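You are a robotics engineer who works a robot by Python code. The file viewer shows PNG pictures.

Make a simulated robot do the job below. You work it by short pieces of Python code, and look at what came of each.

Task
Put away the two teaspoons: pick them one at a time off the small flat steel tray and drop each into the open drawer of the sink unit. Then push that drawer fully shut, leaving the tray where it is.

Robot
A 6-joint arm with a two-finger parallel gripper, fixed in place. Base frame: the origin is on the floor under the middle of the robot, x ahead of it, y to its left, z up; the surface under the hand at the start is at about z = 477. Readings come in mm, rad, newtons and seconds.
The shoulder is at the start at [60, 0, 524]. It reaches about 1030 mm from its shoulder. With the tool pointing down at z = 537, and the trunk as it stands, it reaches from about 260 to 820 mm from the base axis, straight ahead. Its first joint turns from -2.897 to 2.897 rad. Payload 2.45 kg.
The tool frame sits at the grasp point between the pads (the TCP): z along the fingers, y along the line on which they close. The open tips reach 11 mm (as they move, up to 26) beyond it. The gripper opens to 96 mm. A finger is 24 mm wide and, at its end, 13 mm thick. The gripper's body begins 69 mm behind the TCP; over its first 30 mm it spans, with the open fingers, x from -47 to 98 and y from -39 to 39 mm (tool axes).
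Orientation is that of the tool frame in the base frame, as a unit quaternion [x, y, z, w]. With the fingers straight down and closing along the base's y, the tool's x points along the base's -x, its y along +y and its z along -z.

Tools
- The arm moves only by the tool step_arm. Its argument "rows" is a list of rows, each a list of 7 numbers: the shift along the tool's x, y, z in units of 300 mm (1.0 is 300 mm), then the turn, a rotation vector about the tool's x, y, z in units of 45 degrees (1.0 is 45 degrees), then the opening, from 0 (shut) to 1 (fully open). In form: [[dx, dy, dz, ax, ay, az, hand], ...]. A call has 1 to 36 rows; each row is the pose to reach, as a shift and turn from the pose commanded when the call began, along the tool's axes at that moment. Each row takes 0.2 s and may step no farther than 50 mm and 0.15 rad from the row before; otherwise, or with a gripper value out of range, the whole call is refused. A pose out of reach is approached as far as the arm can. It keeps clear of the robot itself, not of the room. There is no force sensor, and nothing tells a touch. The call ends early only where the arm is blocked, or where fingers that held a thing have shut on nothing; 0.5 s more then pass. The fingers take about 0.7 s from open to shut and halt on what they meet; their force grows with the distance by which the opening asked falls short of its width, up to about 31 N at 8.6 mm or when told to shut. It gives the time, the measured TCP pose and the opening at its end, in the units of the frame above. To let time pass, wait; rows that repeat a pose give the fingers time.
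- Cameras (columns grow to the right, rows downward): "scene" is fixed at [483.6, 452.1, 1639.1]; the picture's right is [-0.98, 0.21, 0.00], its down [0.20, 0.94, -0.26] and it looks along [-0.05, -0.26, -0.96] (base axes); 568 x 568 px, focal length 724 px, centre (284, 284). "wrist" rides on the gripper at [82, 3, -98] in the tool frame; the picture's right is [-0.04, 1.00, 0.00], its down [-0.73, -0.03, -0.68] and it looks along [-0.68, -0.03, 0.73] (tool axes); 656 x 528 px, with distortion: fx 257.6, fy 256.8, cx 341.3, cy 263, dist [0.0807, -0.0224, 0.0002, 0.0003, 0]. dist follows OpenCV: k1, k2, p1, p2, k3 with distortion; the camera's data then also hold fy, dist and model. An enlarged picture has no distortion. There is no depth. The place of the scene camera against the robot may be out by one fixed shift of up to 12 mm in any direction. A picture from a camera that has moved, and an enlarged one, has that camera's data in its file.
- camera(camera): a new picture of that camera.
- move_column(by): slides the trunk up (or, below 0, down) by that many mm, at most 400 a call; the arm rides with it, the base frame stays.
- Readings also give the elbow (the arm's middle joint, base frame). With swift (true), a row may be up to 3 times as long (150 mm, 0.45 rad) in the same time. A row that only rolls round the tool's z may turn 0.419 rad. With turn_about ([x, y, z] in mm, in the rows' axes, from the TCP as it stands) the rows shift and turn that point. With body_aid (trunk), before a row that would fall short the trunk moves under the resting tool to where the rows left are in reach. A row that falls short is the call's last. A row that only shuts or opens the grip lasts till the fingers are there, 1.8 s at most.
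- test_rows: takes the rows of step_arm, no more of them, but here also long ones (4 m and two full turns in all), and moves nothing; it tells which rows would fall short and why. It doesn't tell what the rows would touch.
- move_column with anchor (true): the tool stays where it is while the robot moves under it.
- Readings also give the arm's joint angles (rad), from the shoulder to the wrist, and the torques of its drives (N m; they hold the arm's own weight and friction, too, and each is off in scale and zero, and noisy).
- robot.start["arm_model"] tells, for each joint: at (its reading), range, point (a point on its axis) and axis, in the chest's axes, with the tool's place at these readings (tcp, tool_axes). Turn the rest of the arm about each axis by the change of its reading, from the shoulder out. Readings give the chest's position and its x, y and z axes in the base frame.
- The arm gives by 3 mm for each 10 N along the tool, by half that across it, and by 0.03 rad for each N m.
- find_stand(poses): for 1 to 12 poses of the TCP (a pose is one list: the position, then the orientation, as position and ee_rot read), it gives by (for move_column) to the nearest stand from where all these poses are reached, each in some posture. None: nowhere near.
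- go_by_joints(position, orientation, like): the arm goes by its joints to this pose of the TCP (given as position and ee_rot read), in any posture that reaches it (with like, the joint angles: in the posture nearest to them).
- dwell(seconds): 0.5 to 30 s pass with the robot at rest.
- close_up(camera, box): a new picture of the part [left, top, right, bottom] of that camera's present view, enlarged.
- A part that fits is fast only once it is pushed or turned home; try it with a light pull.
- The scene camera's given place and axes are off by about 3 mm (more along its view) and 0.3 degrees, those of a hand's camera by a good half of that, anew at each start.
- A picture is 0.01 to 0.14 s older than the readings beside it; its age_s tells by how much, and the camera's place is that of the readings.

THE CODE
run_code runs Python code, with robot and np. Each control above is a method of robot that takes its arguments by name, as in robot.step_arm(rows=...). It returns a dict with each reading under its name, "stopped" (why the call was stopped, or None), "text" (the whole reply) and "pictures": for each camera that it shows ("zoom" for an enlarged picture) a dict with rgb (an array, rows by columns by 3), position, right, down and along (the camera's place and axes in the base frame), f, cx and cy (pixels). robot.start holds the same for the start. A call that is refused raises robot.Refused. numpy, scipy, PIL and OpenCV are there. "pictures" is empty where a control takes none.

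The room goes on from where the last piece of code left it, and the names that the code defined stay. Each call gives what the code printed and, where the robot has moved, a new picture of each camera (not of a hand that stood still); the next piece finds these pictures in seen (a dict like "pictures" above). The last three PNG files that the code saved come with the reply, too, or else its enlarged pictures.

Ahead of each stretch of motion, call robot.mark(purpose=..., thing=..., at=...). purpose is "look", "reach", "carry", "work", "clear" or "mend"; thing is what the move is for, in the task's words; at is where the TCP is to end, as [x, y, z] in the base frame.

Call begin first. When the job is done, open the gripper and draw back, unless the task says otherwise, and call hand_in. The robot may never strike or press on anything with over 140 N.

Request:
begin()

```text
The code runs in /workdir/runs/start0.
clock: 0.0
position: [507.7, 45.2, 850.9]
ee_rot: [0.0, 1.0, -0.001, 0.0]
gripper_width: 95.7
joint angles: [-0.099, 0.12, 0.0, 1.182, 0.0, 1.84, 0.099]
joint torques: [-1.1, -24.55, 1.17, -7.07, -0.31, 0.02, -0.18]
elbow: [147.4, 10.3, 932.1]
trunk travel left (down, up): [-59.0, 91.0]
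chest position: [-0.3, -2.1, 524.5]
chest axes: [[1.0, 0.0004, -0.0001], [-0.0004, 1.0, -0.0001], [0.0001, 0.0001, 1.0]]
at 0 s; pictures: scene, wrist
```

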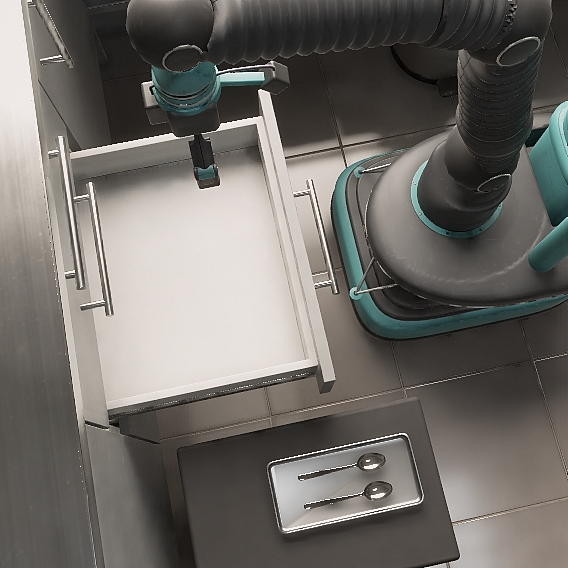

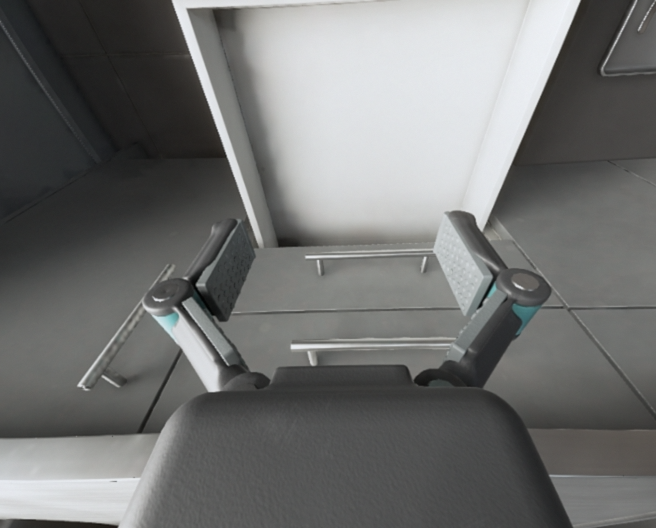

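```python
import json
s=robot.start
for k,v in s.items():
    if k!='pictures': print(k, v)
for k,v in s['pictures'].items():
    print(k,{a:b for a,b in v.items() if a!='rgb'})
from PIL import Image
r=robot.close_up(camera='scene',box=[255,400,435,580-12+0]) if False else robot.close_up(camera='scene',box=[260,398,430,568])
z1=r['pictures']['zoom']; print({a:b for a,b in z1.items() if a!='rgb'}, z1['rgb'].shape)
Image.fromarray(z1['rgb']).save('z1.png')
Image.fromarray(s['pictures']['scene']['rgb']).resize((1136,1136),Image.LANCZOS).save('s0.png')
Image.fromarray(s['pictures']['wrist']['rgb']).resize((1312,1056),Image.LANCZOS).save('w0.png')
```

```text
stopped None
text clock: 0.0
position: [507.7, 45.2, 850.9]
ee_rot: [0.0, 1.0, -0.001, 0.0]
gripper_width: 95.7
joint angles: [-0.099, 0.12, 0.0, 1.182, 0.0, 1.84, 0.099]
joint torques: [-1.1, -24.55, 1.17, -7.07, -0.31, 0.02, -0.18]
elbow: [147.4, 10.3, 932.1]
trunk travel left (down, up): [-59.0, 91.0]
chest position: [-0.3, -2.1, 524.5]
chest axes: [[1.0, 0.0004, -0.0001], [-0.0004, 1.0, -0.0001], [0.0001, 0.0001, 1.0]]
clock 0.0
position [507.7, 45.2, 850.9]
ee_rot [0.0, 1.0, -0.001, 0.0]
gripper_width 95.7
joint angles [-0.099, 0.12, 0.0, 1.182, 0.0, 1.84, 0.099]
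joint torques [-1.1, -24.55, 1.17, -7.07, -0.31, 0.02, -0.18]
elbow [147.4, 10.3, 932.1]
trunk travel left (down, up) [-59.0, 91.0]
chest position [-0.3, -2.1, 524.5]
chest axes [[1.0, 0.0004, -0.0001], [-0.0004, 1.0, -0.0001], [0.0001, 0.0001, 1.0]]
arm_model {'at': [-0.09983, 0.11973, 0.0, 1.18194, 0.00017, 1.83975, 0.10018], 'range': [[-2.86234, 2.86234], [-1.46608, 2.05949], [0.0, 0.0], [0.03491, 2.56563], [-2.86234, 2.86234], [-2.00713, 2.00713], [-3.00197, 3.00197]], 'point': [[60.0, 0.0, -174.9], [60.0, -0.1, 0.1], [74.8, 1.4, 124.0], [149.0, 8.8, 408.3], [256.3, 19.6, 479.6], [506.7, 44.7, 549.0], [506.7, 44.7, 479.0]], 'axis': [[0.0001, 0.0001, -1.0], [-0.0997, 0.995, 0.0001], [0.0, 0.0, 0.0], [-0.0997, 0.995, 0.0001], [0.9592, 0.0961, 0.2658], [-0.0997, 0.995, 0.0003], [0.0001, 0.0003, -1.0]], 'slides': [False, False, False, False, False, False, False], 'tcp': [506.8, 44.7, 327.4], 'tool_axes': [[-1.0, 0.0002, -0.0001], [0.0002, 1.0, 0.0003], [0.0001, 0.0003, -1.0]]}
scene {'position': array([ 483.6,  452.1, 1639.1]), 'right': array([-0.9785,  0.2064,  0.    ]), 'down': array([ 0.199 ,  0.9436, -0.2646]), 'along': array([-0.0546, -0.2589, -0.9644]), 'f': 724.4, 'cx': 284.0, 'cy': 284.0, 'age_s': 0.083}
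wrist {'position': array([424.9,  47.7, 949.9]), 'right': array([ 3.960e-02,  9.992e-01, -1.000e-04]), 'down': array([ 0.7344, -0.029 ,  0.6782]), 'along': array([ 0.6777, -0.027 , -0.7349]), 'f': 257.6, 'cx': 341.3, 'cy': 263.0, 'fy': 256.8, 'dist': array([ 0.0807, -0.0224,  0.0002,  0.0003,  0.    ]), 'model': 'radial', 'age_s': 0.04}
{'position': array([ 483.6,  452.1, 1639.1]), 'right': array([-0.9785,  0.2064,  0.    ]), 'down': array([ 0.199 ,  0.9436, -0.2646]), 'along': array([-0.0546, -0.2589, -0.9644]), 'f': 2420.4, 'cx': 80.2, 'cy': -380.9, 'age_s': 0.083} (568, 568, 3)
at 0 s; pictures: z1.png, s0.png, w0.png
```

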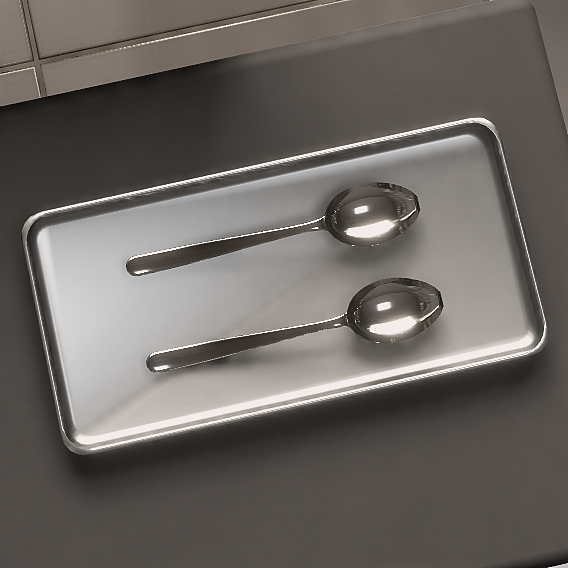

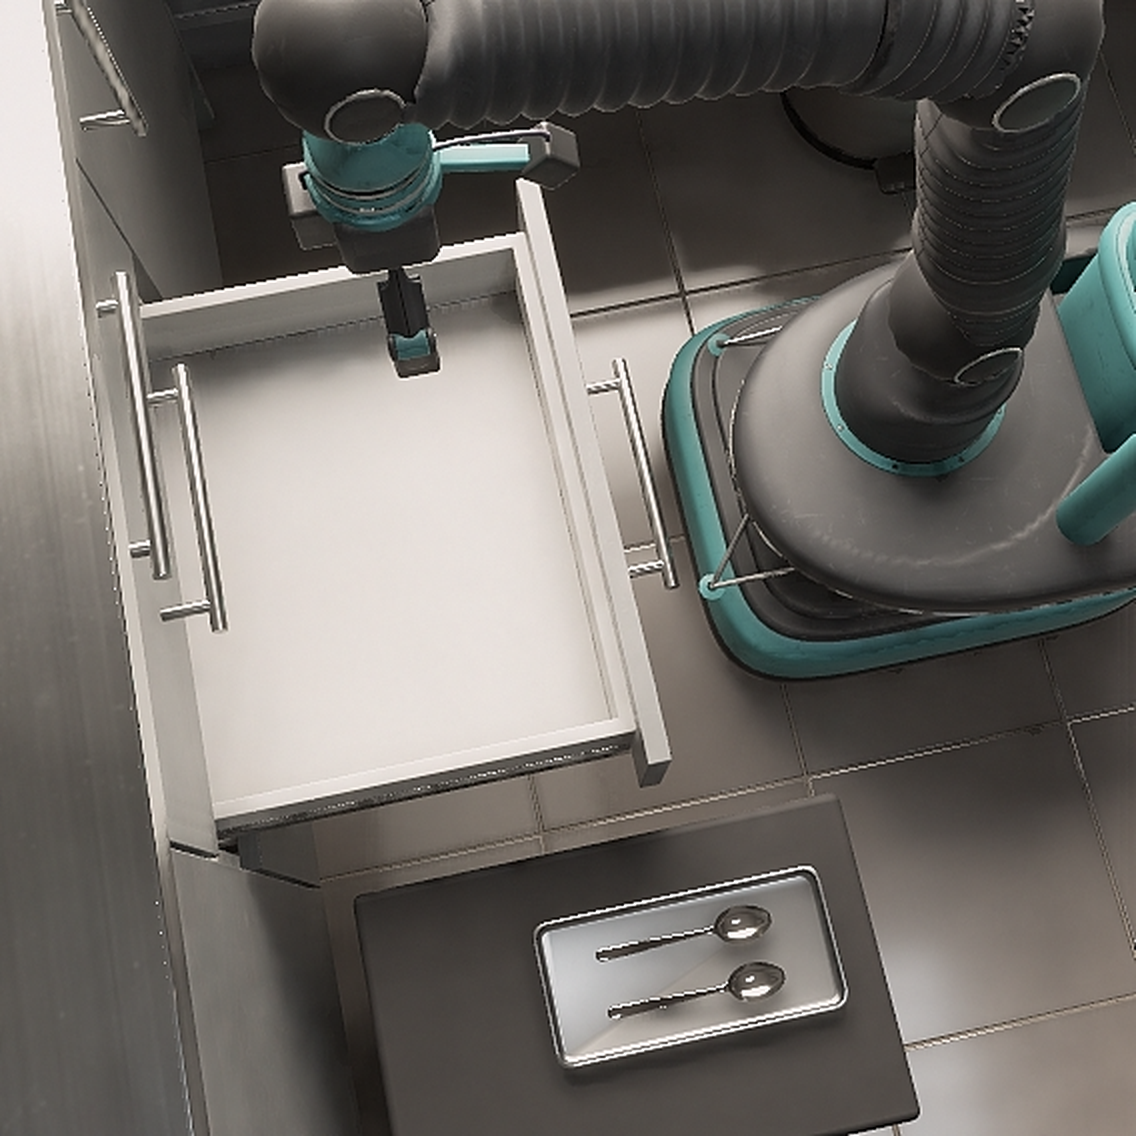

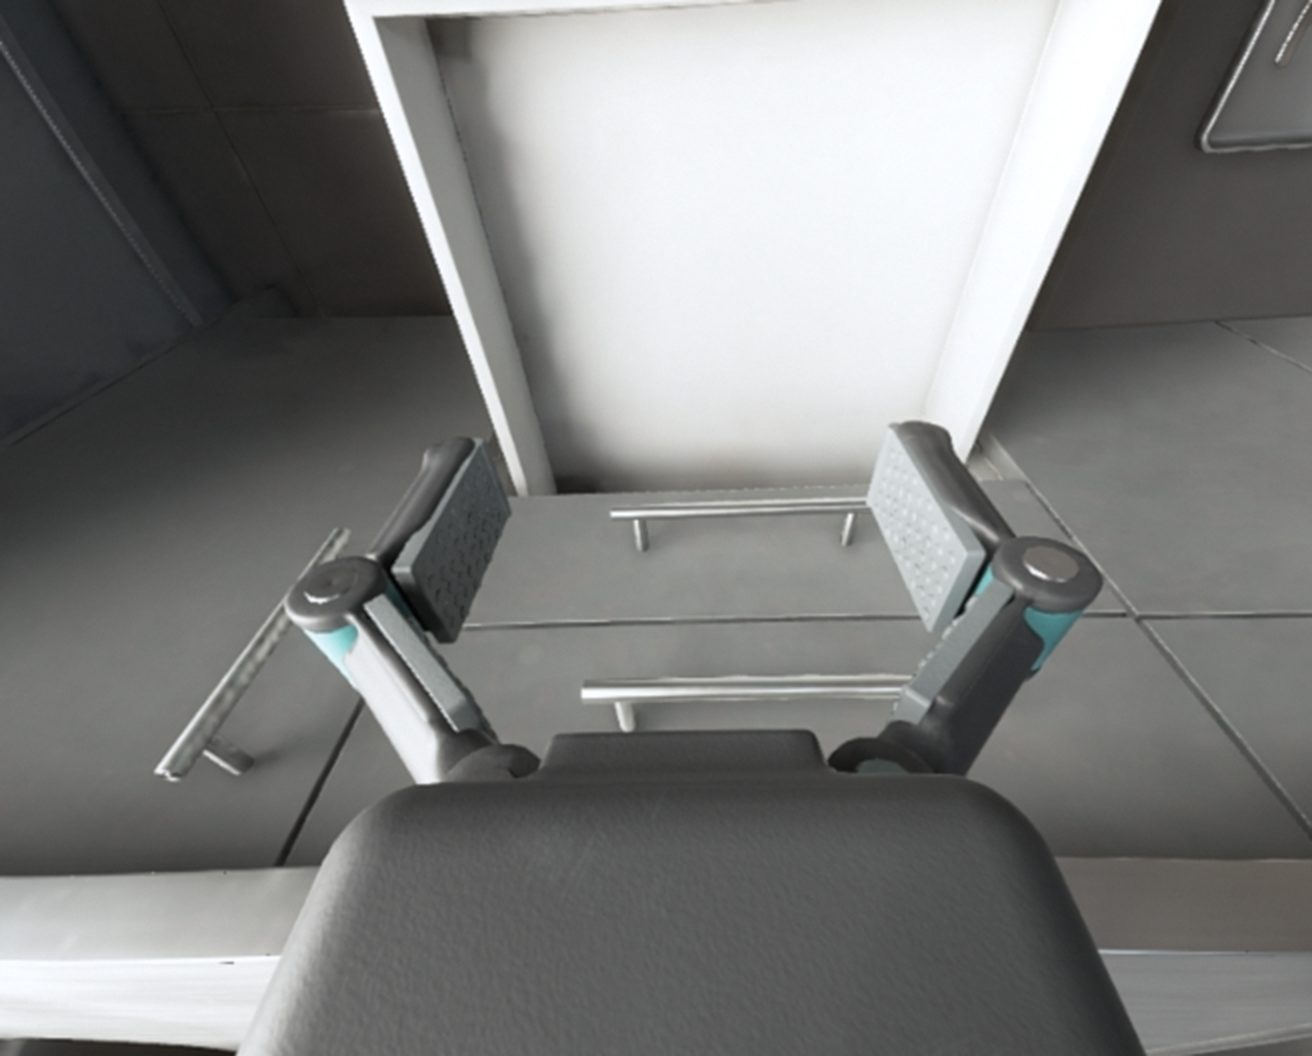

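```python
import cv2
from scipy.spatial.transform import Rotation as Rot, Slerp
def ray(c,u,v):
    fy=c.get('fy',c['f'])
    if c.get('dist') is not None and np.any(c['dist']):
        K=np.array([[c['f'],0,c['cx']],[0,fy,c['cy']],[0,0,1.]])
        x,y=cv2.undistortPointsIter(np.array([[[u,v]]],float),K,np.array(c['dist'],float),None,None,(3,100,1e-9))[0,0]
    else:
        x,y=(u-c['cx'])/c['f'],(v-c['cy'])/fy
    d=np.array(c['along'])+x*np.array(c['right'])+y*np.array(c['down'])
    return np.array(c['position'],float),d/np.linalg.norm(d)
def onz(c,u,v,z):
    o,d=ray(c,u,v); return o+d*(z-o[2])/d[2]
def onx(c,u,v,x):
    o,d=ray(c,u,v); return o+d*(x-o[0])/d[0]
def tri(*obs):
    A=np.zeros((3,3));b=np.zeros(3);rs=[ray(*o) for o in obs]
    for o,d in rs:
        M=np.eye(3)-np.outer(d,d);A+=M;b+=M@o
    p=np.linalg.solve(A,b)
    return p.round(1),[round(float(np.linalg.norm(np.cross(p-o,d))),1) for o,d in rs]
def proj(c,p):
    q=np.array(p,float)-c['position'];x,y,z=q@c['right'],q@c['down'],q@c['along']
    x/=z;y/=z
    if c.get('dist') is not None:
        k1,k2,p1,p2,k3=c['dist'];r2=x*x+y*y;g=1+k1*r2+k2*r2**2+k3*r2**3
        x,y=x*g+2*p1*x*y+p2*(r2+2*x*x),y*g+p1*(r2+2*y*y)+2*p2*x*y
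    return np.array([c['cx']+c['f']*x,c['cy']+c.get('fy',c['f'])*y])
S0=s['pictures']['scene'];W0=s['pictures']['wrist']
print('spoon1 tip',tri((z1,126,267),(W0,640,32)))
print('tray corner',tri((z1,28,219),(W0,601,74)))
print('handle2 -y end',tri((S0,90,183),(W0,305.5,257.5)))
print('handle1 -y end',tri((S0,61,136),(W0,291,346)))
print('drawer inner corner -y',tri((S0,256.5,124),(W0,186.5,8.5)))
print('drawer floor corner -y',tri((S0,258.5,145),(W0,214,10)))
zs=[]
for nm,cam,box in [('za','wrist',[546,0,656,88]),('zb','scene',[220,70,400,250]),('zc','scene',[220,240,400,420])]:
    z=robot.close_up(camera=cam,box=box)['pictures']['zoom'];zs.append(z);Image.fromarray(z['rgb']).save(nm+'.png')
```

```text
spoon1 tip (array([462.5, 449.2, 463.9]), [1.4, 1.4])
tray corner (array([504.5, 418.2, 474.4]), [3.1, 3.1])
handle2 -y end (array([671.7, -14.4, 668.3]), [0.1, 0.1])
handle1 -y end (array([671. , -15.8, 809.7]), [1.3, 1.3])
drawer inner corner -y (array([ 414.7, -101.6,  585.7]), [2.7, 2.7])
drawer floor corner -y (array([ 414.5, -101. ,  511.4]), [3.1, 3.1])
at 0 s; pictures: za.png, zb.png, zc.png
```

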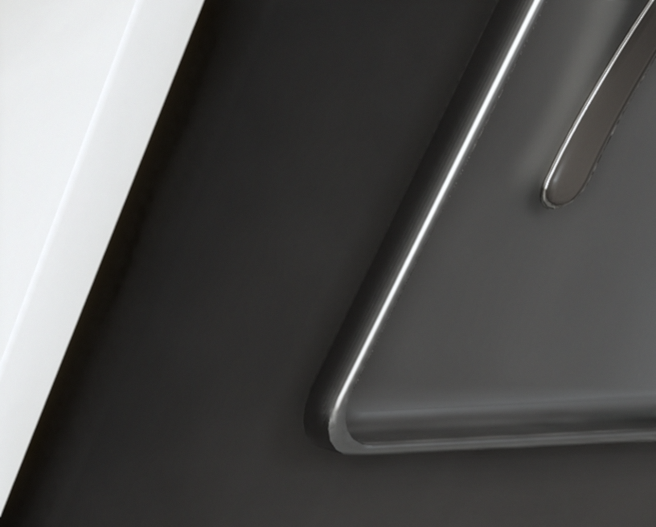

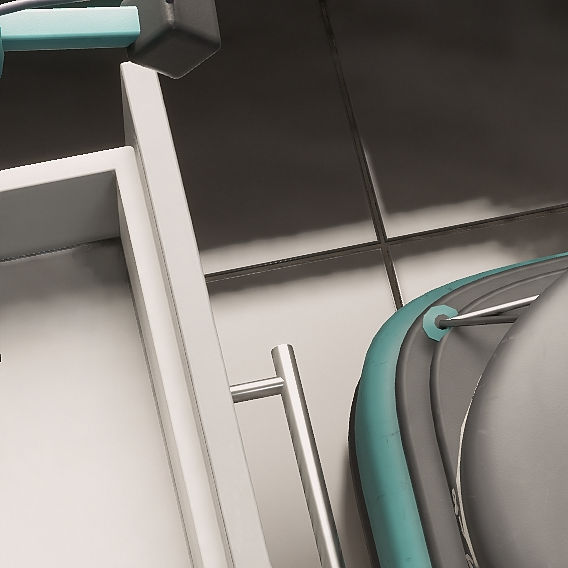

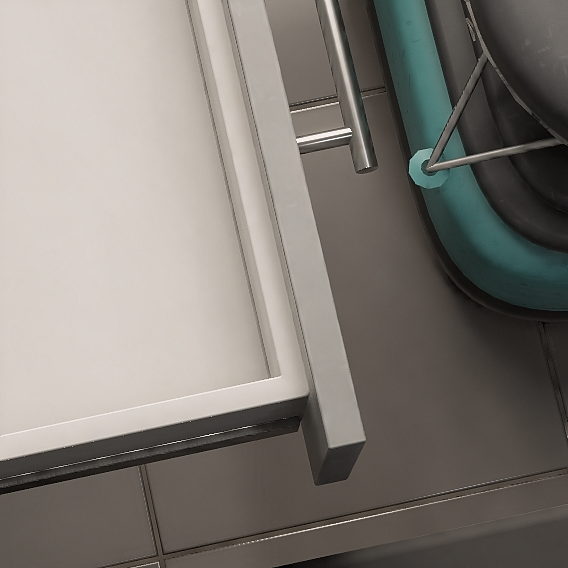

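```python
za,zb,zc=zs
print('spoon1 tip',tri((z1,126,267),(za,551,206)))
print('tray corner',tri((z1,27,219),(za,334,449)))
for z in (460,470,480):
    print(z,'sp1',onz(z1,126,267,z).round(1),onz(z1,324,224,z).round(1),onz(z1,420,207,z).round(1))
    print(z,'sp2',onz(z1,146,363,z).round(1),onz(z1,346,320,z).round(1),onz(z1,443,302,z).round(1))
print('table',[onz(S0,*p,460).round(0) for p in [(178,449),(419,397),(460,558)]])
print('drawer rim',[onz(c,*p,585).round(0) for c,p in [(zb,(116,170)),(zb,(133,147)),(zc,(281,376)),(zc,(308,396)),(S0,(108,411))]])
for z in (590,600,610):
  print('front top',[onz(c,*p,z).round(0) for c,p in [(zb,(122,63)),(zc,(329,447)),(zc,(366,440))]])
for z in (515,527,540):
  print('handle',[onz(c,*p,z).round(0) for c,p in [(zb,(282,347)),(zc,(367,168))]])
print('h2 posts',tri((S0,75,200),(W0,321,273)),tri((S0,81,306.5),(W0,423.5,271.5)))
print('h1 post',tri((S0,49,154),(W0,313.5,364)))
zs2=[]
for nm,cam,box in [('za','scene',[140,50,300,210]),('zb','scene',[20,120,230,330]),('zc','wrist',[220,200,560,400])]:
    z=robot.close_up(camera=cam,box=box)['pictures']['zoom'];zs2.append(z);Image.fromarray(z['rgb']).save(nm+'2.png')
```

```text
spoon1 tip (array([463.4, 449.1, 465.2]), [2.3, 2.3])
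tray corner (array([505.4, 418.1, 477.5]), [3.6, 3.6])
460 sp1 [461.  449.4 460. ] [365.3 449.5 460. ] [319.  451.3 460. ]
460 sp2 [461.  493.5 460. ] [365.3 494.  460. ] [318.9 495.5 460. ]
470 sp1 [461.2 449.4 470. ] [366.3 449.5 470. ] [320.4 451.3 470. ]
470 sp2 [461.2 493.2 470. ] [366.3 493.7 470. ] [320.3 495.2 470. ]
480 sp1 [461.4 449.4 480. ] [367.3 449.5 480. ] [321.8 451.3 480. ]
480 sp2 [461.4 492.8 480. ] [367.3 493.3 480. ] [321.7 494.8 480. ]
table [array([638., 367., 460.]), array([242., 366., 460.]), array([243., 616., 460.])]
drawer rim [array([ 412., -101.,  585.]), array([ 401., -112.,  585.]), array([412., 289., 585.]), array([401., 300., 585.]), array([711., 302., 585.])]
front top [array([ 397., -157.,  590.]), array([397., 326., 590.]), array([380., 326., 590.])]
front top [array([ 398., -151.,  600.]), array([398., 327., 600.]), array([381., 328., 600.])]
front top [array([ 399., -146.,  610.]), array([399., 328., 610.]), array([382., 329., 610.])]
handle [array([341., -18., 515.]), array([341., 183., 515.])]
handle [array([343., -13., 527.]), array([343., 186., 527.])]
handle [array([344.,  -7., 540.]), array([344., 189., 540.])]
h2 posts (array([695.7,   8.2, 675.3]), [2.1, 2.1]) (array([710.3, 163.5, 664.5]), [0.7, 0.7])
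h1 post (array([686.5,   9. , 820.7]), [1.0, 1.0])
at 0 s; pictures: za2.png, zb2.png, zc2.png
```

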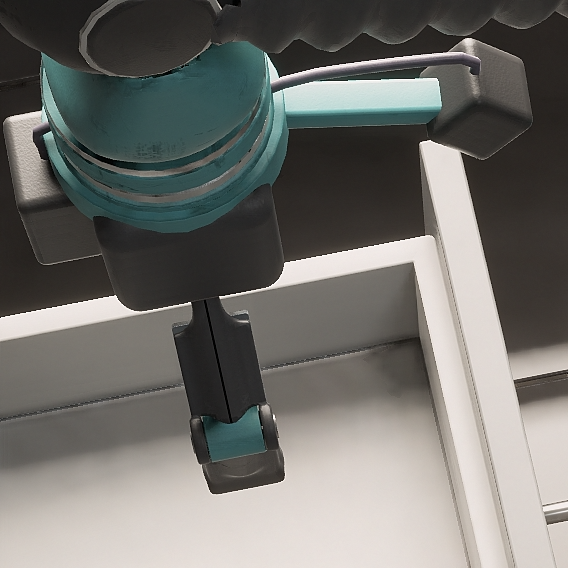

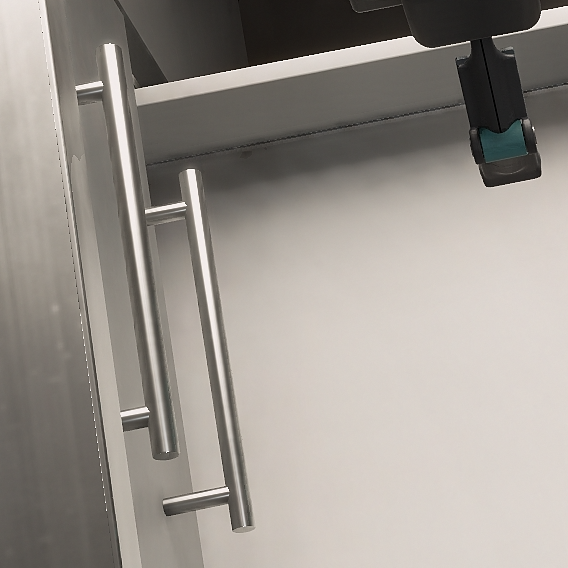

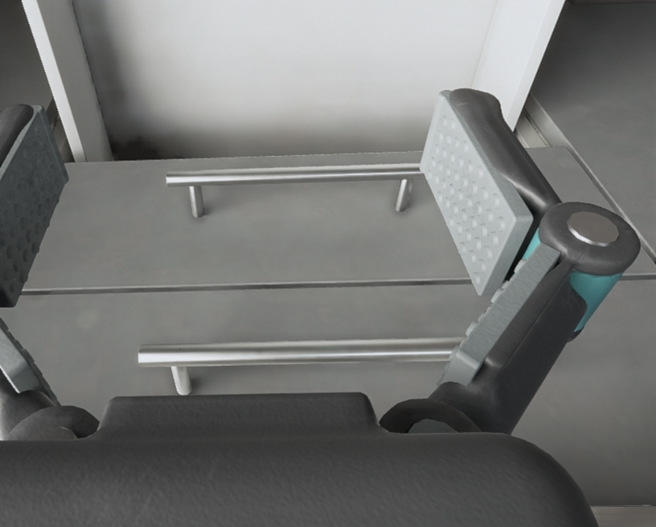

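```python
Rdown=Rot.from_quat([0,1,0,0])
cmd={'p':np.array(s['position'],float),'R':Rot.from_quat(s['ee_rot']),'g':1.0}
def mkrows(poses):
    rows=[];Ri=cmd['R'].inv()
    for p,R,g in poses:
        rows.append([*(Ri.apply(np.array(p,float)-cmd['p'])/300),*((Ri*R).as_rotvec()/(np.pi/4)),float(np.clip(g,0,1))])
    return [[float(x) for x in r] for r in rows]
def bez(P,n=400):
    P=np.array(P,float);t=np.linspace(0,1,n)[:,None,None];Q=np.repeat(P[None],n,0)
    while Q.shape[1]>1: Q=Q[:,:-1]*(1-t)+Q[:,1:]*t
    return Q[:,0]
def plan(ctrl,R=None,g=None,step=40,curve=None,rspan=(0,1),gspan=(0,1),acc=14):
    C=bez([cmd['p'],*ctrl]) if curve is None else curve
    L=np.r_[0,np.cumsum(np.linalg.norm(np.diff(C,axis=0),axis=1))]
    R=cmd['R'] if R is None else R; g=cmd['g'] if g is None else g
    sl=Slerp([0,1],Rot.concatenate([cmd['R'],R]))
    n=1
    while True:
        v=np.array([min(step,acc*(i+1),acc*(n-i)) for i in range(n)],float)
        if v.sum()>=L[-1]:
            f=np.cumsum(v)/v.sum()
            fr=np.clip((f-rspan[0])/(rspan[1]-rspan[0]),0,1)
            if np.max(np.diff(np.r_[0,fr]))*(cmd['R'].inv()*R).magnitude()<0.145: break
        n+=1
    fg=np.clip((f-gspan[0])/(gspan[1]-gspan[0]),0,1)
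    return [(np.array([np.interp(a*L[-1],L,C[:,k]) for k in range(3)]),sl(b),cmd['g']+(g-cmd['g'])*c) for a,b,c in zip(f,fr,fg)]
def run(poses,**kw):
    r=robot.step_arm(rows=mkrows(poses),**kw)
    cmd['p'],cmd['R'],cmd['g']=np.array(poses[-1][0],float),poses[-1][1],poses[-1][2]
    print(r['text']);print('stopped',r['stopped'],'cmd',cmd['p'].round(1))
    return r
P=plan([[440,330,830],[395,449,740],[395,449,590]],R=Rdown,g=24/96,step=46,gspan=(0.1,0.8))
print(len(P),robot.test_rows(rows=mkrows(P))['text'])
robot.mark(purpose='reach',thing='first teaspoon',at=[395,449,590])
r=run(P)
```

```text
15 every row is in reach
clock: 3.4
position: [395.4, 448.8, 591.3]
ee_rot: [0.001, 1.0, 0.0, 0.001]
gripper_width: 24.1
joint angles: [-0.93, 0.36, 0.0, 1.543, 0.0, 1.236, 0.932]
joint torques: [-0.41, -35.4, 1.26, -7.64, -0.18, -0.17, -0.17]
elbow: [168.4, 148.4, 901.0]
joints allow a turn about the tool's z of: [2.094, -3.84]
trunk travel left (down, up): [-59.0, 91.0]
chest position: [-0.3, -1.9, 524.5]
chest axes: [[1.0, 0.0, -0.0001], [0.0, 1.0, -0.0003], [0.0001, 0.0003, 1.0]]
stopped None cmd [395. 449. 590.]
at 3 s; pictures: scene, wrist
```

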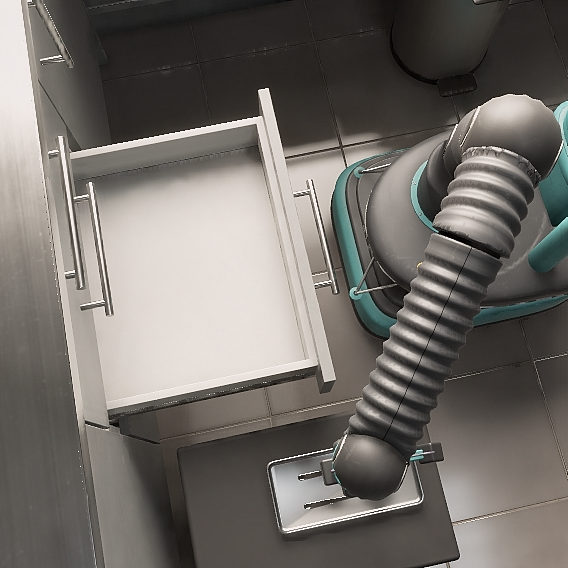

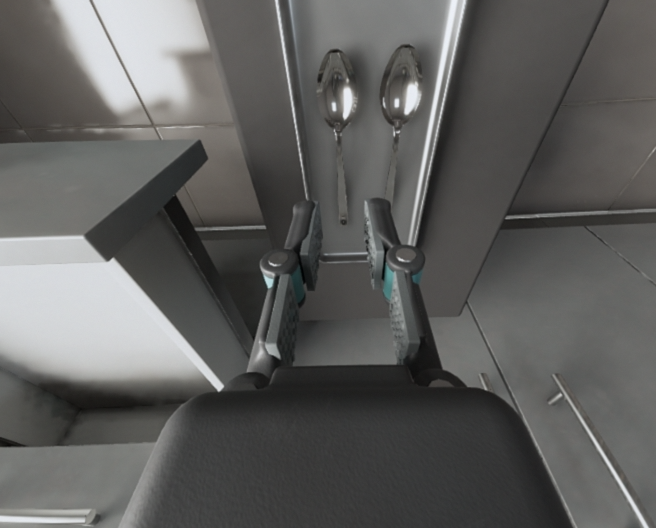

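```python
W1=seen['wrist'];S1=seen['scene']
print({a:b for a,b in W1.items() if a!='rgb'})
def zoom(cam,box,nm):
    z=robot.close_up(camera=cam,box=box)['pictures']['zoom'];Image.fromarray(z['rgb']).save(nm+'.png');return z
A1=zoom('wrist',[290,30,450,158],'a')
B1=zoom('wrist',[265,165,425,293],'b')
C1=zoom('wrist',[60,120,280,297],'c')
```

```text
{'position': array([314.1, 451.8, 688.9]), 'right': array([0.0406, 0.9991, 0.0025]), 'down': array([ 0.7319, -0.0315,  0.6807]), 'along': array([ 0.6802, -0.0257, -0.7326]), 'f': 257.6, 'cx': 341.3, 'cy': 263.0, 'fy': 256.8, 'dist': array([ 0.0807, -0.0224,  0.0002,  0.0003,  0.    ]), 'model': 'radial', 'age_s': 0.032}
at 3 s; pictures: a.png, b.png, c.png
```

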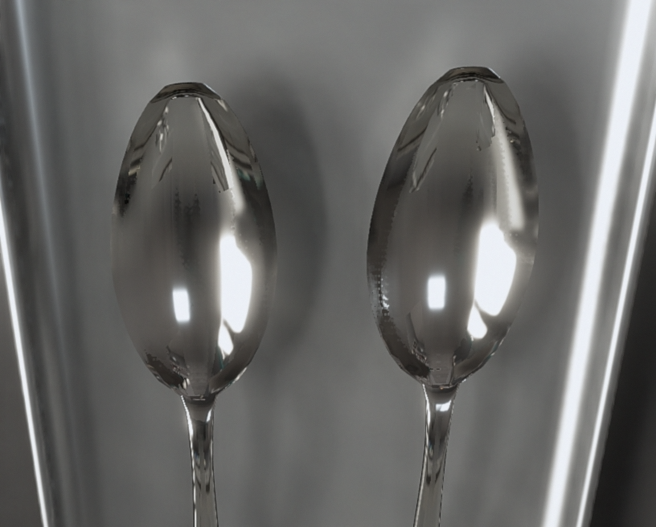

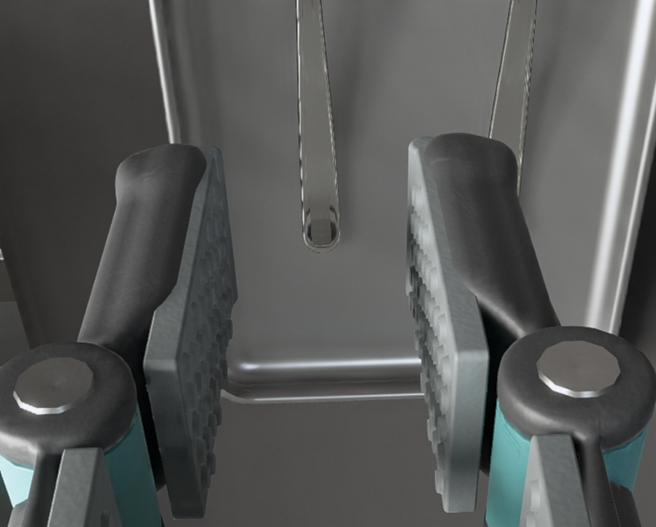

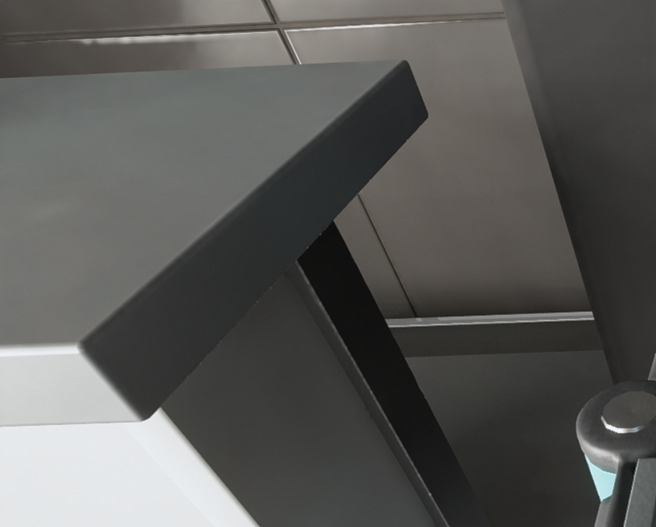

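```python
print('tip w/w',tri((B1,321,251),(za,551,206)))
print('tip w/s',tri((B1,321,251),(z1,126,267)))
print('bowl1 tip',tri((A1,185,83),(z1,419,202)))
print('bowl2 tip',tri((A1,468,67),(z1,442,300)))
print('neck1',tri((A1,198,398),(z1,324,224)),'neck2',tri((A1,440,387),(z1,346,320)))
print('front top outer',tri((C1,80,345),(zc,366,440)),'inner',tri((C1,146,420),(zc,329,447)))
print('front bot outer',tri((C1,406,59),(zc,347,479)),'inner',tri((C1,429,117),(zc,315,486)))
for z in (455,460,465,470,475):
    print(z,[onz(c,*p,z).round(1)[:2] for c,p in [(B1,(321,251)),(A1,(198,398)),(A1,(185,83)),(A1,(440,387)),(A1,(468,67))]])
# finger tips: near edge at tool x=+12
tcp=np.array(r['position'])
for p in [(220,149),(409,141)]:
    o,d=ray(B1,*p)
    print([ (onx(B1,*p,tcp[0]-dx)-tcp).round(1) for dx in (10,11,12)])
for p in [(238,298),(406,292)]:
    print([ (onx(B1,*p,tcp[0]+dx)-tcp).round(1) for dx in (10,11,12)])
```

```text
tip w/w (array([466.3, 447.5, 468. ]), [1.2, 1.2])
tip w/s (array([461.3, 448.8, 477.1]), [0.5, 0.5])
bowl1 tip (array([326.8, 448.7, 516.7]), [0.3, 0.3])
bowl2 tip (array([326.2, 490.4, 495.6]), [3.5, 3.5])
neck1 (array([368.9, 448.7, 497. ]), [0.9, 0.9]) neck2 (array([369.4, 490.7, 492.2]), [2.4, 2.4])
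front top outer (array([382.6, 328.2, 588.5]), [3.3, 3.3]) inner (array([399.7, 327.9, 588. ]), [3.1, 3.1])
front bot outer (array([382.7, 329.5, 455. ]), [2.5, 2.5]) inner (array([399.5, 329.7, 454.9]), [2.4, 2.4])
455 [array([476.6, 447.9]), array([380.9, 447. ]), array([331.3, 447.2]), array([380.9, 495.4]), array([331.1, 495. ])]
460 [array([473.2, 448. ]), array([379.5, 447.1]), array([330.9, 447.3]), array([379.4, 494.5]), array([330.7, 494.1])]
465 [array([469.7, 448.1]), array([378. , 447.2]), array([330.5, 447.4]), array([378. , 493.5]), array([330.4, 493.1])]
470 [array([466.2, 448.2]), array([376.6, 447.3]), array([330.2, 447.5]), array([376.6, 492.6]), array([330. , 492.2])]
475 [array([462.7, 448.3]), array([375.2, 447.4]), array([329.8, 447.6]), array([375.1, 491.7]), array([329.6, 491.3])]
[array([-10. , -12. , -29.4]), array([-11. , -11.8, -27.6]), array([-12. , -11.5, -25.8])]
[array([-10. ,  13.2, -29.6]), array([-11. ,  13.1, -27.8]), array([-12. ,  12.9, -26. ])]
[array([ 10., -11., -23.]), array([ 11. , -11.2, -24.3]), array([ 12. , -11.3, -25.6])]
[array([ 10. ,  12.7, -23. ]), array([ 11. ,  12.8, -24.3]), array([ 12. ,  12.9, -25.7])]
at 3 s; pictures: none, as the robot has not moved
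```

```python
from scipy.optimize import least_squares
obs={
'tip1':[(B1,321,251),(za,551,206),(z1,126,267)],
'bowl1':[(A1,185,83),(z1,419,202)],
'bowl2':[(A1,468,67),(z1,442,300)],
'neck1':[(A1,198,398),(z1,324,224)],
'neck2':[(A1,440,387),(z1,346,320)],
'fto':[(C1,80,345),(zc,366,440)],
'fti':[(C1,146,420),(zc,329,447)],
'fbo':[(C1,406,59),(zc,347,479)],
'fbi':[(C1,429,117),(zc,315,486)],
'h2':[(zs2[1],189,171),(zs2[2],166,180)],
'h1':[(zs2[1],108,46),(zs2[2],138,356)],
'h2p':[(zs2[1],164,507),(zs2[2],400,210)],
'dic':[(zb,116,170),(W0,186.5,8.5)],
'tc':[(z1,27,219),(za,334,449)],
}
def isscene(c): return c['position'][2]>1500
def bundle(obs,verbose=True):
    names=list(obs);X0=np.concatenate([np.zeros(12)]+[tri(*obs[n])[0] for n in names])
    rs={n:[(isscene(o[0]),*ray(*o)) for o in obs[n]] for n in names}
    def f(X):
        e=[X[0:3]/7,X[3:6]/0.004,X[6:9]/1.3,X[9:12]/0.0022]
        for i,n in enumerate(names):
            p=X[12+3*i:15+3*i]
            for sc,o,d in rs[n]:
                k=0 if sc else 6
                o2=o+X[k:k+3];d2=Rot.from_rotvec(X[k+3:k+6]).apply(d)
                dist=np.linalg.norm(p-o2)
                e.append(np.cross(p-o2,d2)/(0.8 if sc else np.hypot(0.4,dist*0.002)))
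        return np.concatenate(e)
    o=least_squares(f,X0,x_scale='jac');X=o.x;sd=np.sqrt(np.diag(np.linalg.inv(o.jac.T@o.jac)))
    print('cost',o.cost,'scene',X[:3].round(1),X[3:6].round(4),'wrist',X[6:9].round(1),X[9:12].round(4))
    for i,n in enumerate(names): print(n,X[12+3*i:15+3*i].round(1),sd[12+3*i:15+3*i].round(1))
    return X
X=bundle(obs)
```

```text
cost 3.43804209708529 scene [ 6.  -0.8 -6.9] [-0.0008 -0.0014 -0.0008] wrist [-0.2  0.   0.2] [ 0.0005 -0.0014 -0.0017]
tip1 [468.4 447.9 467.3] [1.6 1.5 1.9]
bowl1 [329.8 447.6 476.6] [1.5 1.4 5.6]
bowl2 [329.8 491.9 473.2] [1.5 1.6 4.7]
neck1 [375.1 447.6 475.8] [1.6 1.4 3.3]
neck2 [375.2 491.6 475.7] [1.6 1.5 3.1]
fto [387.8 325.1 584.3] [1.5 1.6 1.6]
fti [405.1 324.8 583.8] [1.5 1.6 1.6]
fbo [387.9 325.6 443.7] [1.6 1.7 2.5]
fbi [405.1 325.8 444. ] [1.6 1.7 2.4]
h2 [679.5 -17.3 658.8] [2.2 1.8 2.7]
h1 [679.4 -17.5 804.3] [2.2 1.6 1.9]
h2p [717.1 164.2 660.5] [1.9 1.7 2.3]
dic [ 416.6 -117.9  548.9] [ 1.8  7.  14.9]
tc [509.5 417.2 478.5] [1.6 1.7 2.9]
at 3 s; pictures: none, as the robot has not moved
```

```python
robot.mark(purpose='reach',thing='first teaspoon',at=[400,447.7,520])
r=run(plan([[400,447.7,520]]))
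W2=r['pictures'].get('wrist')
print(list(r['pictures']))
```

```text
clock: 4.7
position: [399.7, 447.3, 522.0]
ee_rot: [0.001, 1.0, 0.001, 0.0]
gripper_width: 24.1
joint angles: [-0.922, 0.414, 0.0, 1.648, 0.0, 1.077, 0.923]
joint torques: [-1.28, -34.9, 1.6, -6.85, -0.32, -0.14, -0.2]
elbow: [184.7, 161.2, 886.8]
joints allow a turn about the tool's z of: [2.094, -3.84]
trunk travel left (down, up): [-59.0, 91.0]
chest position: [-0.3, -2.0, 524.5]
chest axes: [[1.0, 0.0, 0.0], [0.0, 1.0, -0.0003], [0.0, 0.0003, 1.0]]
stopped None cmd [400.  447.7 520. ]
[]
at 5 s; pictures: scene, wrist
```

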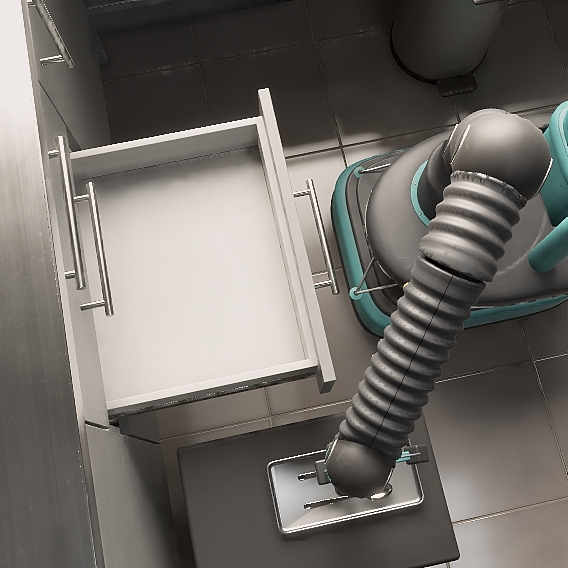

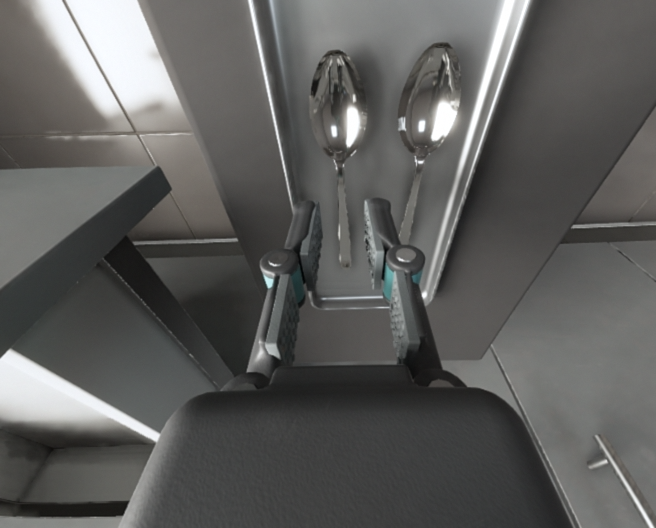

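```python
W2=seen['wrist']
A2=zoom('wrist',[290,32,480,185],'a')
B2=zoom('wrist',[265,165,455,318],'b')
C2=zoom('wrist',[400,260,540,373],'c')
```

```text
at 5 s; pictures: a.png, b.png, c.png
```

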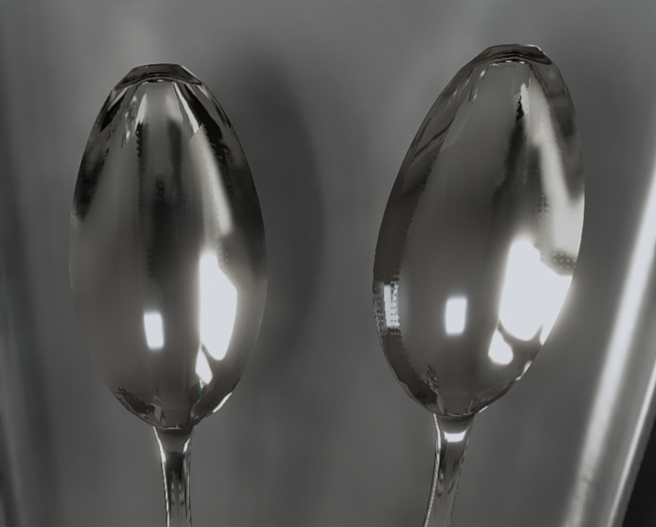

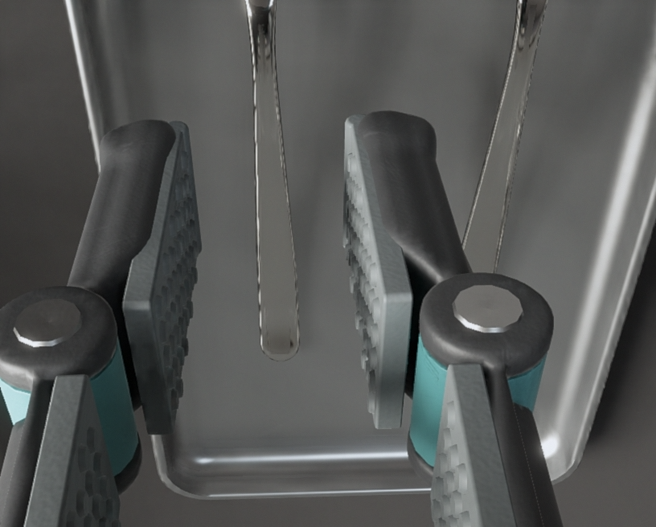

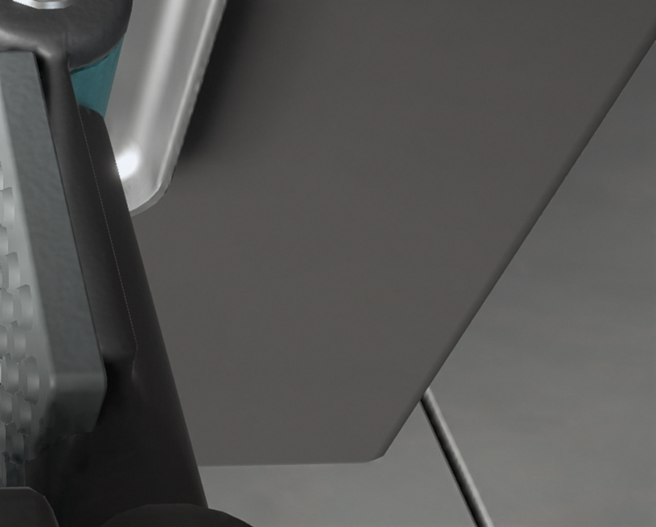

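```python
obs['tip1'].append((B2,280,361))
obs['bowl1'].append((A2,158,64));obs['bowl2'].append((A2,514,44))
obs['neck1'].append((A2,174,428));obs['neck2'].append((A2,455,416))
obs['tablec']=[(C2,379,461),(W1,460.5,316)]
obs.pop('dic')
X=bundle(obs)
print('w/w tip',tri((B2,280,361),(B1,321,251)))
print('table far edge x from scene',[onz(S0,178,449,z).round(1) for z in (455,465)],[onz(S0,196,565,z).round(1) for z in (455,465)])
for z in (455,460,465): print(z,onz(C2,300,464,z).round(1),onz(W1,440,317,z).round(1),onz(C2,600,120,z).round(1),onz(W1,607,3,z).round(1), 'near edge',onz(W2,139,1,z).round(1),onz(W1,196,1,z).round(1))
for z in (468,472,476):
    print(z,[onz(B2,*p,z).round(1)[:2] for p in [(252,60),(276,60),(254,130),(283,130),(257,220),(292,220),(260,335),(299,335)]])
```

```text
cost 8.766902854547954 scene [ 5.9 -0.2 -6. ] [-0.0007 -0.0008  0.0012] wrist [-0.2  0.   0.2] [ 0.0016  0.0006 -0.002 ]
tip1 [467.6 448.4 467.4] [1.6 1.4 1.7]
bowl1 [328.8 448.  475.6] [1.4 1.4 5.1]
bowl2 [328.8 492.3 475. ] [1.4 1.5 3.6]
neck1 [374.4 448.  474.8] [1.5 1.4 2.6]
neck2 [374.3 492.2 475.5] [1.5 1.4 2.4]
fto [387.3 325.5 584.2] [1.5 1.6 1.6]
fti [404.6 325.2 583.8] [1.5 1.6 1.6]
fbo [387.3 325.9 443.7] [1.5 1.7 2.6]
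fbi [404.5 326.2 443.9] [1.6 1.6 2.5]
h2 [680.3 -17.6 656.6] [2.7 1.9 3.4]
h1 [680.2 -17.7 803. ] [2.7 1.7 2.2]
h2p [717.5 164.8 659.1] [2.2 1.7 2.5]
tc [508.8 417.9 478.4] [1.6 1.6 2.9]
tablec [643.1 614.6 458.8] [7.4 4.  4.5]
w/w tip (array([468.8, 448.4, 466.2]), [0.3, 0.3])
table far edge x from scene [array([638.3, 366.4, 455. ]), array([637. , 367.1, 465. ])] [array([640.6, 543.2, 455. ]), array([639.3, 542.4, 465. ])]
455 [651.1 596.3 455. ] [649.6 588.5 455. ] [507.8 617.6 455. ] [318.9 616.1 455. ] near edge [311.9 363.6 455. ] [306.8 363.2 455. ]
460 [641.  591.9 460. ] [642.5 585.5 460. ] [502.1 612.6 460. ] [318.8 612.5 460. ] near edge [312.1 366.2 460. ] [306.9 365.1 460. ]
465 [631.  587.5 465. ] [635.3 582.6 465. ] [496.3 607.5 465. ] [318.7 609.  465. ] near edge [312.3 368.8 465. ] [307.1 367.  465. ]
468 [array([390.8, 445.8]), array([390.9, 450.2]), array([405. , 445.5]), array([405.2, 451.1]), array([425.9, 445.1]), array([426.3, 452.4]), array([458.4, 444.3]), array([458.8, 453.3])]
472 [array([388.8, 446. ]), array([389. , 450.2]), array([402.7, 445.6]), array([402.9, 451. ]), array([423.1, 445.2]), array([423.4, 452.3]), array([454.7, 444.5]), array([455.1, 453.3])]
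476 [array([386.9, 446.1]), array([387.1, 450.2]), array([400.4, 445.8]), array([400.6, 451. ]), array([420.3, 445.4]), array([420.6, 452.3]), array([451.1, 444.6]), array([451.4, 453.2])]
at 5 s; pictures: none, as the robot has not moved
```

```python
robot.mark(purpose='reach',thing='first teaspoon',at=[398,447.9,490])
P=plan([[398,447.9,490]],acc=9)
P.append((P[-1][0],Rdown,0.0))
r=run(P)
G1=zoom('wrist',[255,50,455,290],'a')
```

```text
clock: 6.6
position: [396.5, 448.6, 491.1]
ee_rot: [0.001, 1.0, 0.001, 0.0]
gripper_width: 6.3
joint angles: [-0.927, 0.442, 0.0, 1.689, 0.0, 1.007, 0.927]
joint torques: [-0.81, -36.01, 1.47, -7.39, -0.23, -0.07, -0.18]
elbow: [186.5, 170.1, 883.7]
joints allow a turn about the tool's z of: [2.094, -3.84]
trunk travel left (down, up): [-59.0, 91.0]
chest position: [-0.3, -1.9, 524.5]
chest axes: [[1.0, 0.0, -0.0001], [0.0, 1.0, -0.0003], [0.0001, 0.0003, 1.0]]
stopped None cmd [398.  447.9 490. ]
at 7 s; pictures: scene, wrist, a.png
```

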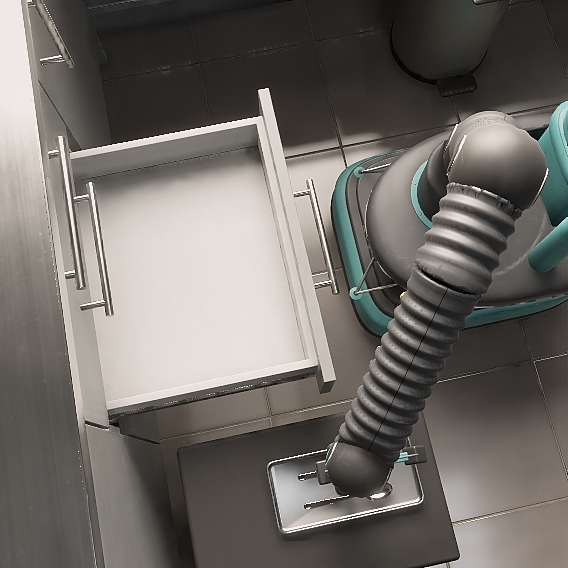

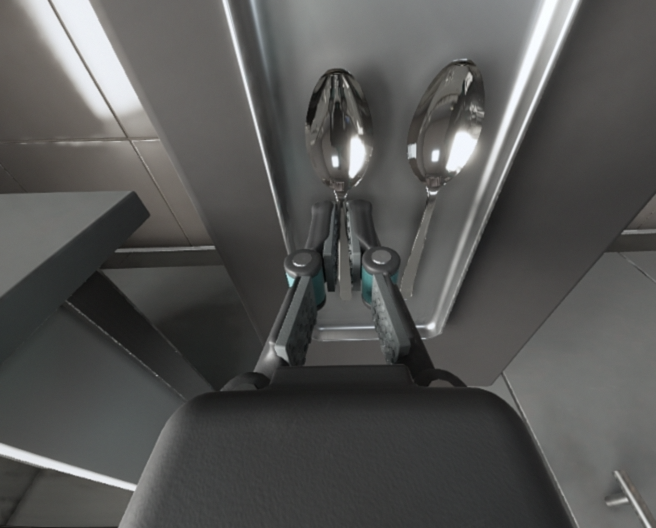

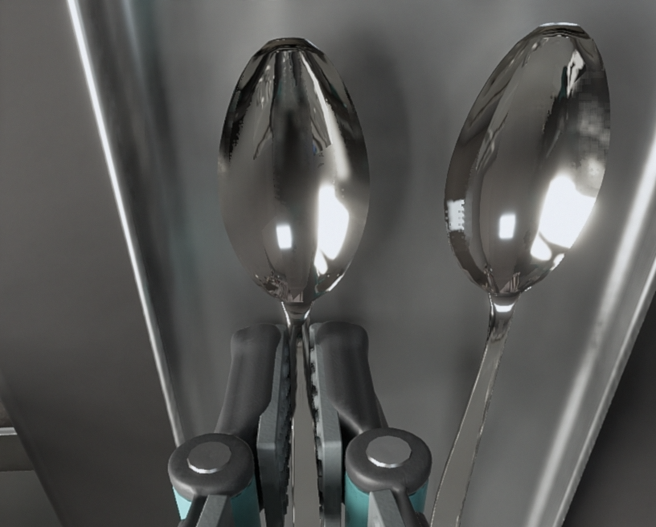

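```python
def fix(c):
    R=Rot.from_rotvec(X[3:6]);d=dict(c);d['position']=c['position']+X[:3]
    for k in ('right','down','along'): d[k]=R.apply(c[k])
    return d
def ony(c,u,v,y):
    o,d=ray(c,u,v); return o+d*(y-o[1])/d[1]
print('front top -y',onz(fix(zb),122,63,584).round(1))
for z in (545,555,565): print(z,onz(fix(zb),116,170,z).round(1),onz(fix(zc),281,376,z).round(1))
for y in (-115,-120,-125): print('floor',ony(fix(zb),121,238,y).round(1),ony(W0,214,10,y).round(1))
P=plan([[398,448,660],[420,430,770],[545,150,760],[545,120,680],[545,120,516]],step=46)
for p in P: print(p[0].round(0))
print(robot.test_rows(rows=mkrows(P))['text'])
```

```text
front top -y [ 404.6 -158.4  584. ]
545 [ 416.9 -120.   545. ] [416.2 282.3 545. ]
555 [ 417.5 -114.7  555. ] [416.9 283.8 555. ]
565 [ 418.2 -109.5  565. ] [417.6 285.4 565. ]
floor [ 417.6 -115.   475.7] [ 416.8 -115.   473.3]
floor [ 417.  -120.   465.5] [ 416.5 -120.   458.7]
floor [ 416.4 -125.   455.3] [ 416.3 -125.   444. ]
[398. 448. 503.]
[399. 447. 530.]
[401. 444. 570.]
[407. 434. 613.]
[417. 416. 652.]
[431. 388. 683.]
[448. 354. 704.]
[466. 315. 716.]
[484. 275. 719.]
[501. 235. 713.]
[517. 197. 699.]
[530. 164. 673.]
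[539. 139. 638.]
[544. 126. 596.]
[545. 121. 556.]
[545. 120. 529.]
[545. 120. 516.]
every row is in reach
at 7 s; pictures: scene, wrist
```

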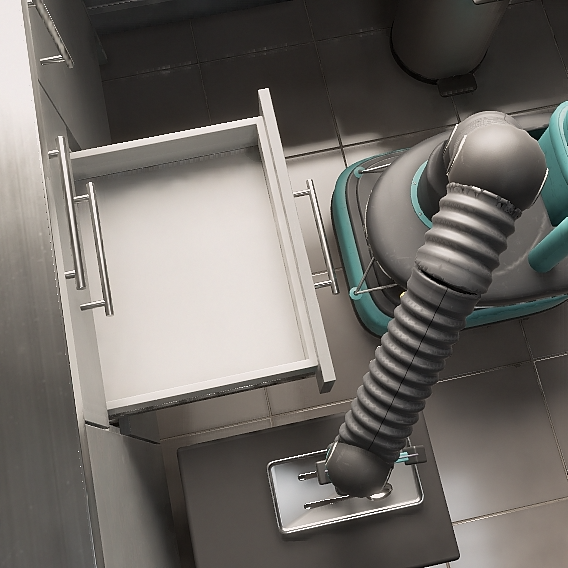

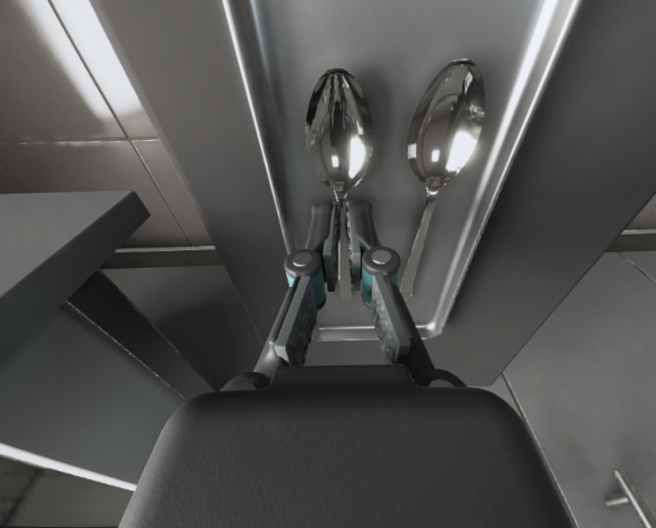

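```python
P=plan([[398,448,650],[420,430,740],[545,150,720],[545,120,660],[545,120,514]],step=46)
robot.mark(purpose='carry',thing='first teaspoon',at=[545,120,514])
r=run(P)
```

```text
clock: 10.2
position: [543.6, 117.6, 513.2]
ee_rot: [0.0, 1.0, 0.0, 0.0]
gripper_width: 6.3
joint angles: [-0.241, 0.281, 0.0, 1.873, 0.002, 0.986, 0.239]
joint torques: [-1.15, -29.59, 1.23, -7.67, -0.24, -0.15, -0.11]
elbow: [208.7, 38.7, 913.1]
joints allow a turn about the tool's z of: [2.618, -3.142]
trunk travel left (down, up): [-59.0, 91.0]
chest position: [-0.3, -2.0, 524.5]
chest axes: [[1.0, 0.0, 0.0], [0.0, 1.0, -0.0001], [0.0, 0.0001, 1.0]]
stopped None cmd [545. 120. 514.]
at 10 s; pictures: scene, wrist
```

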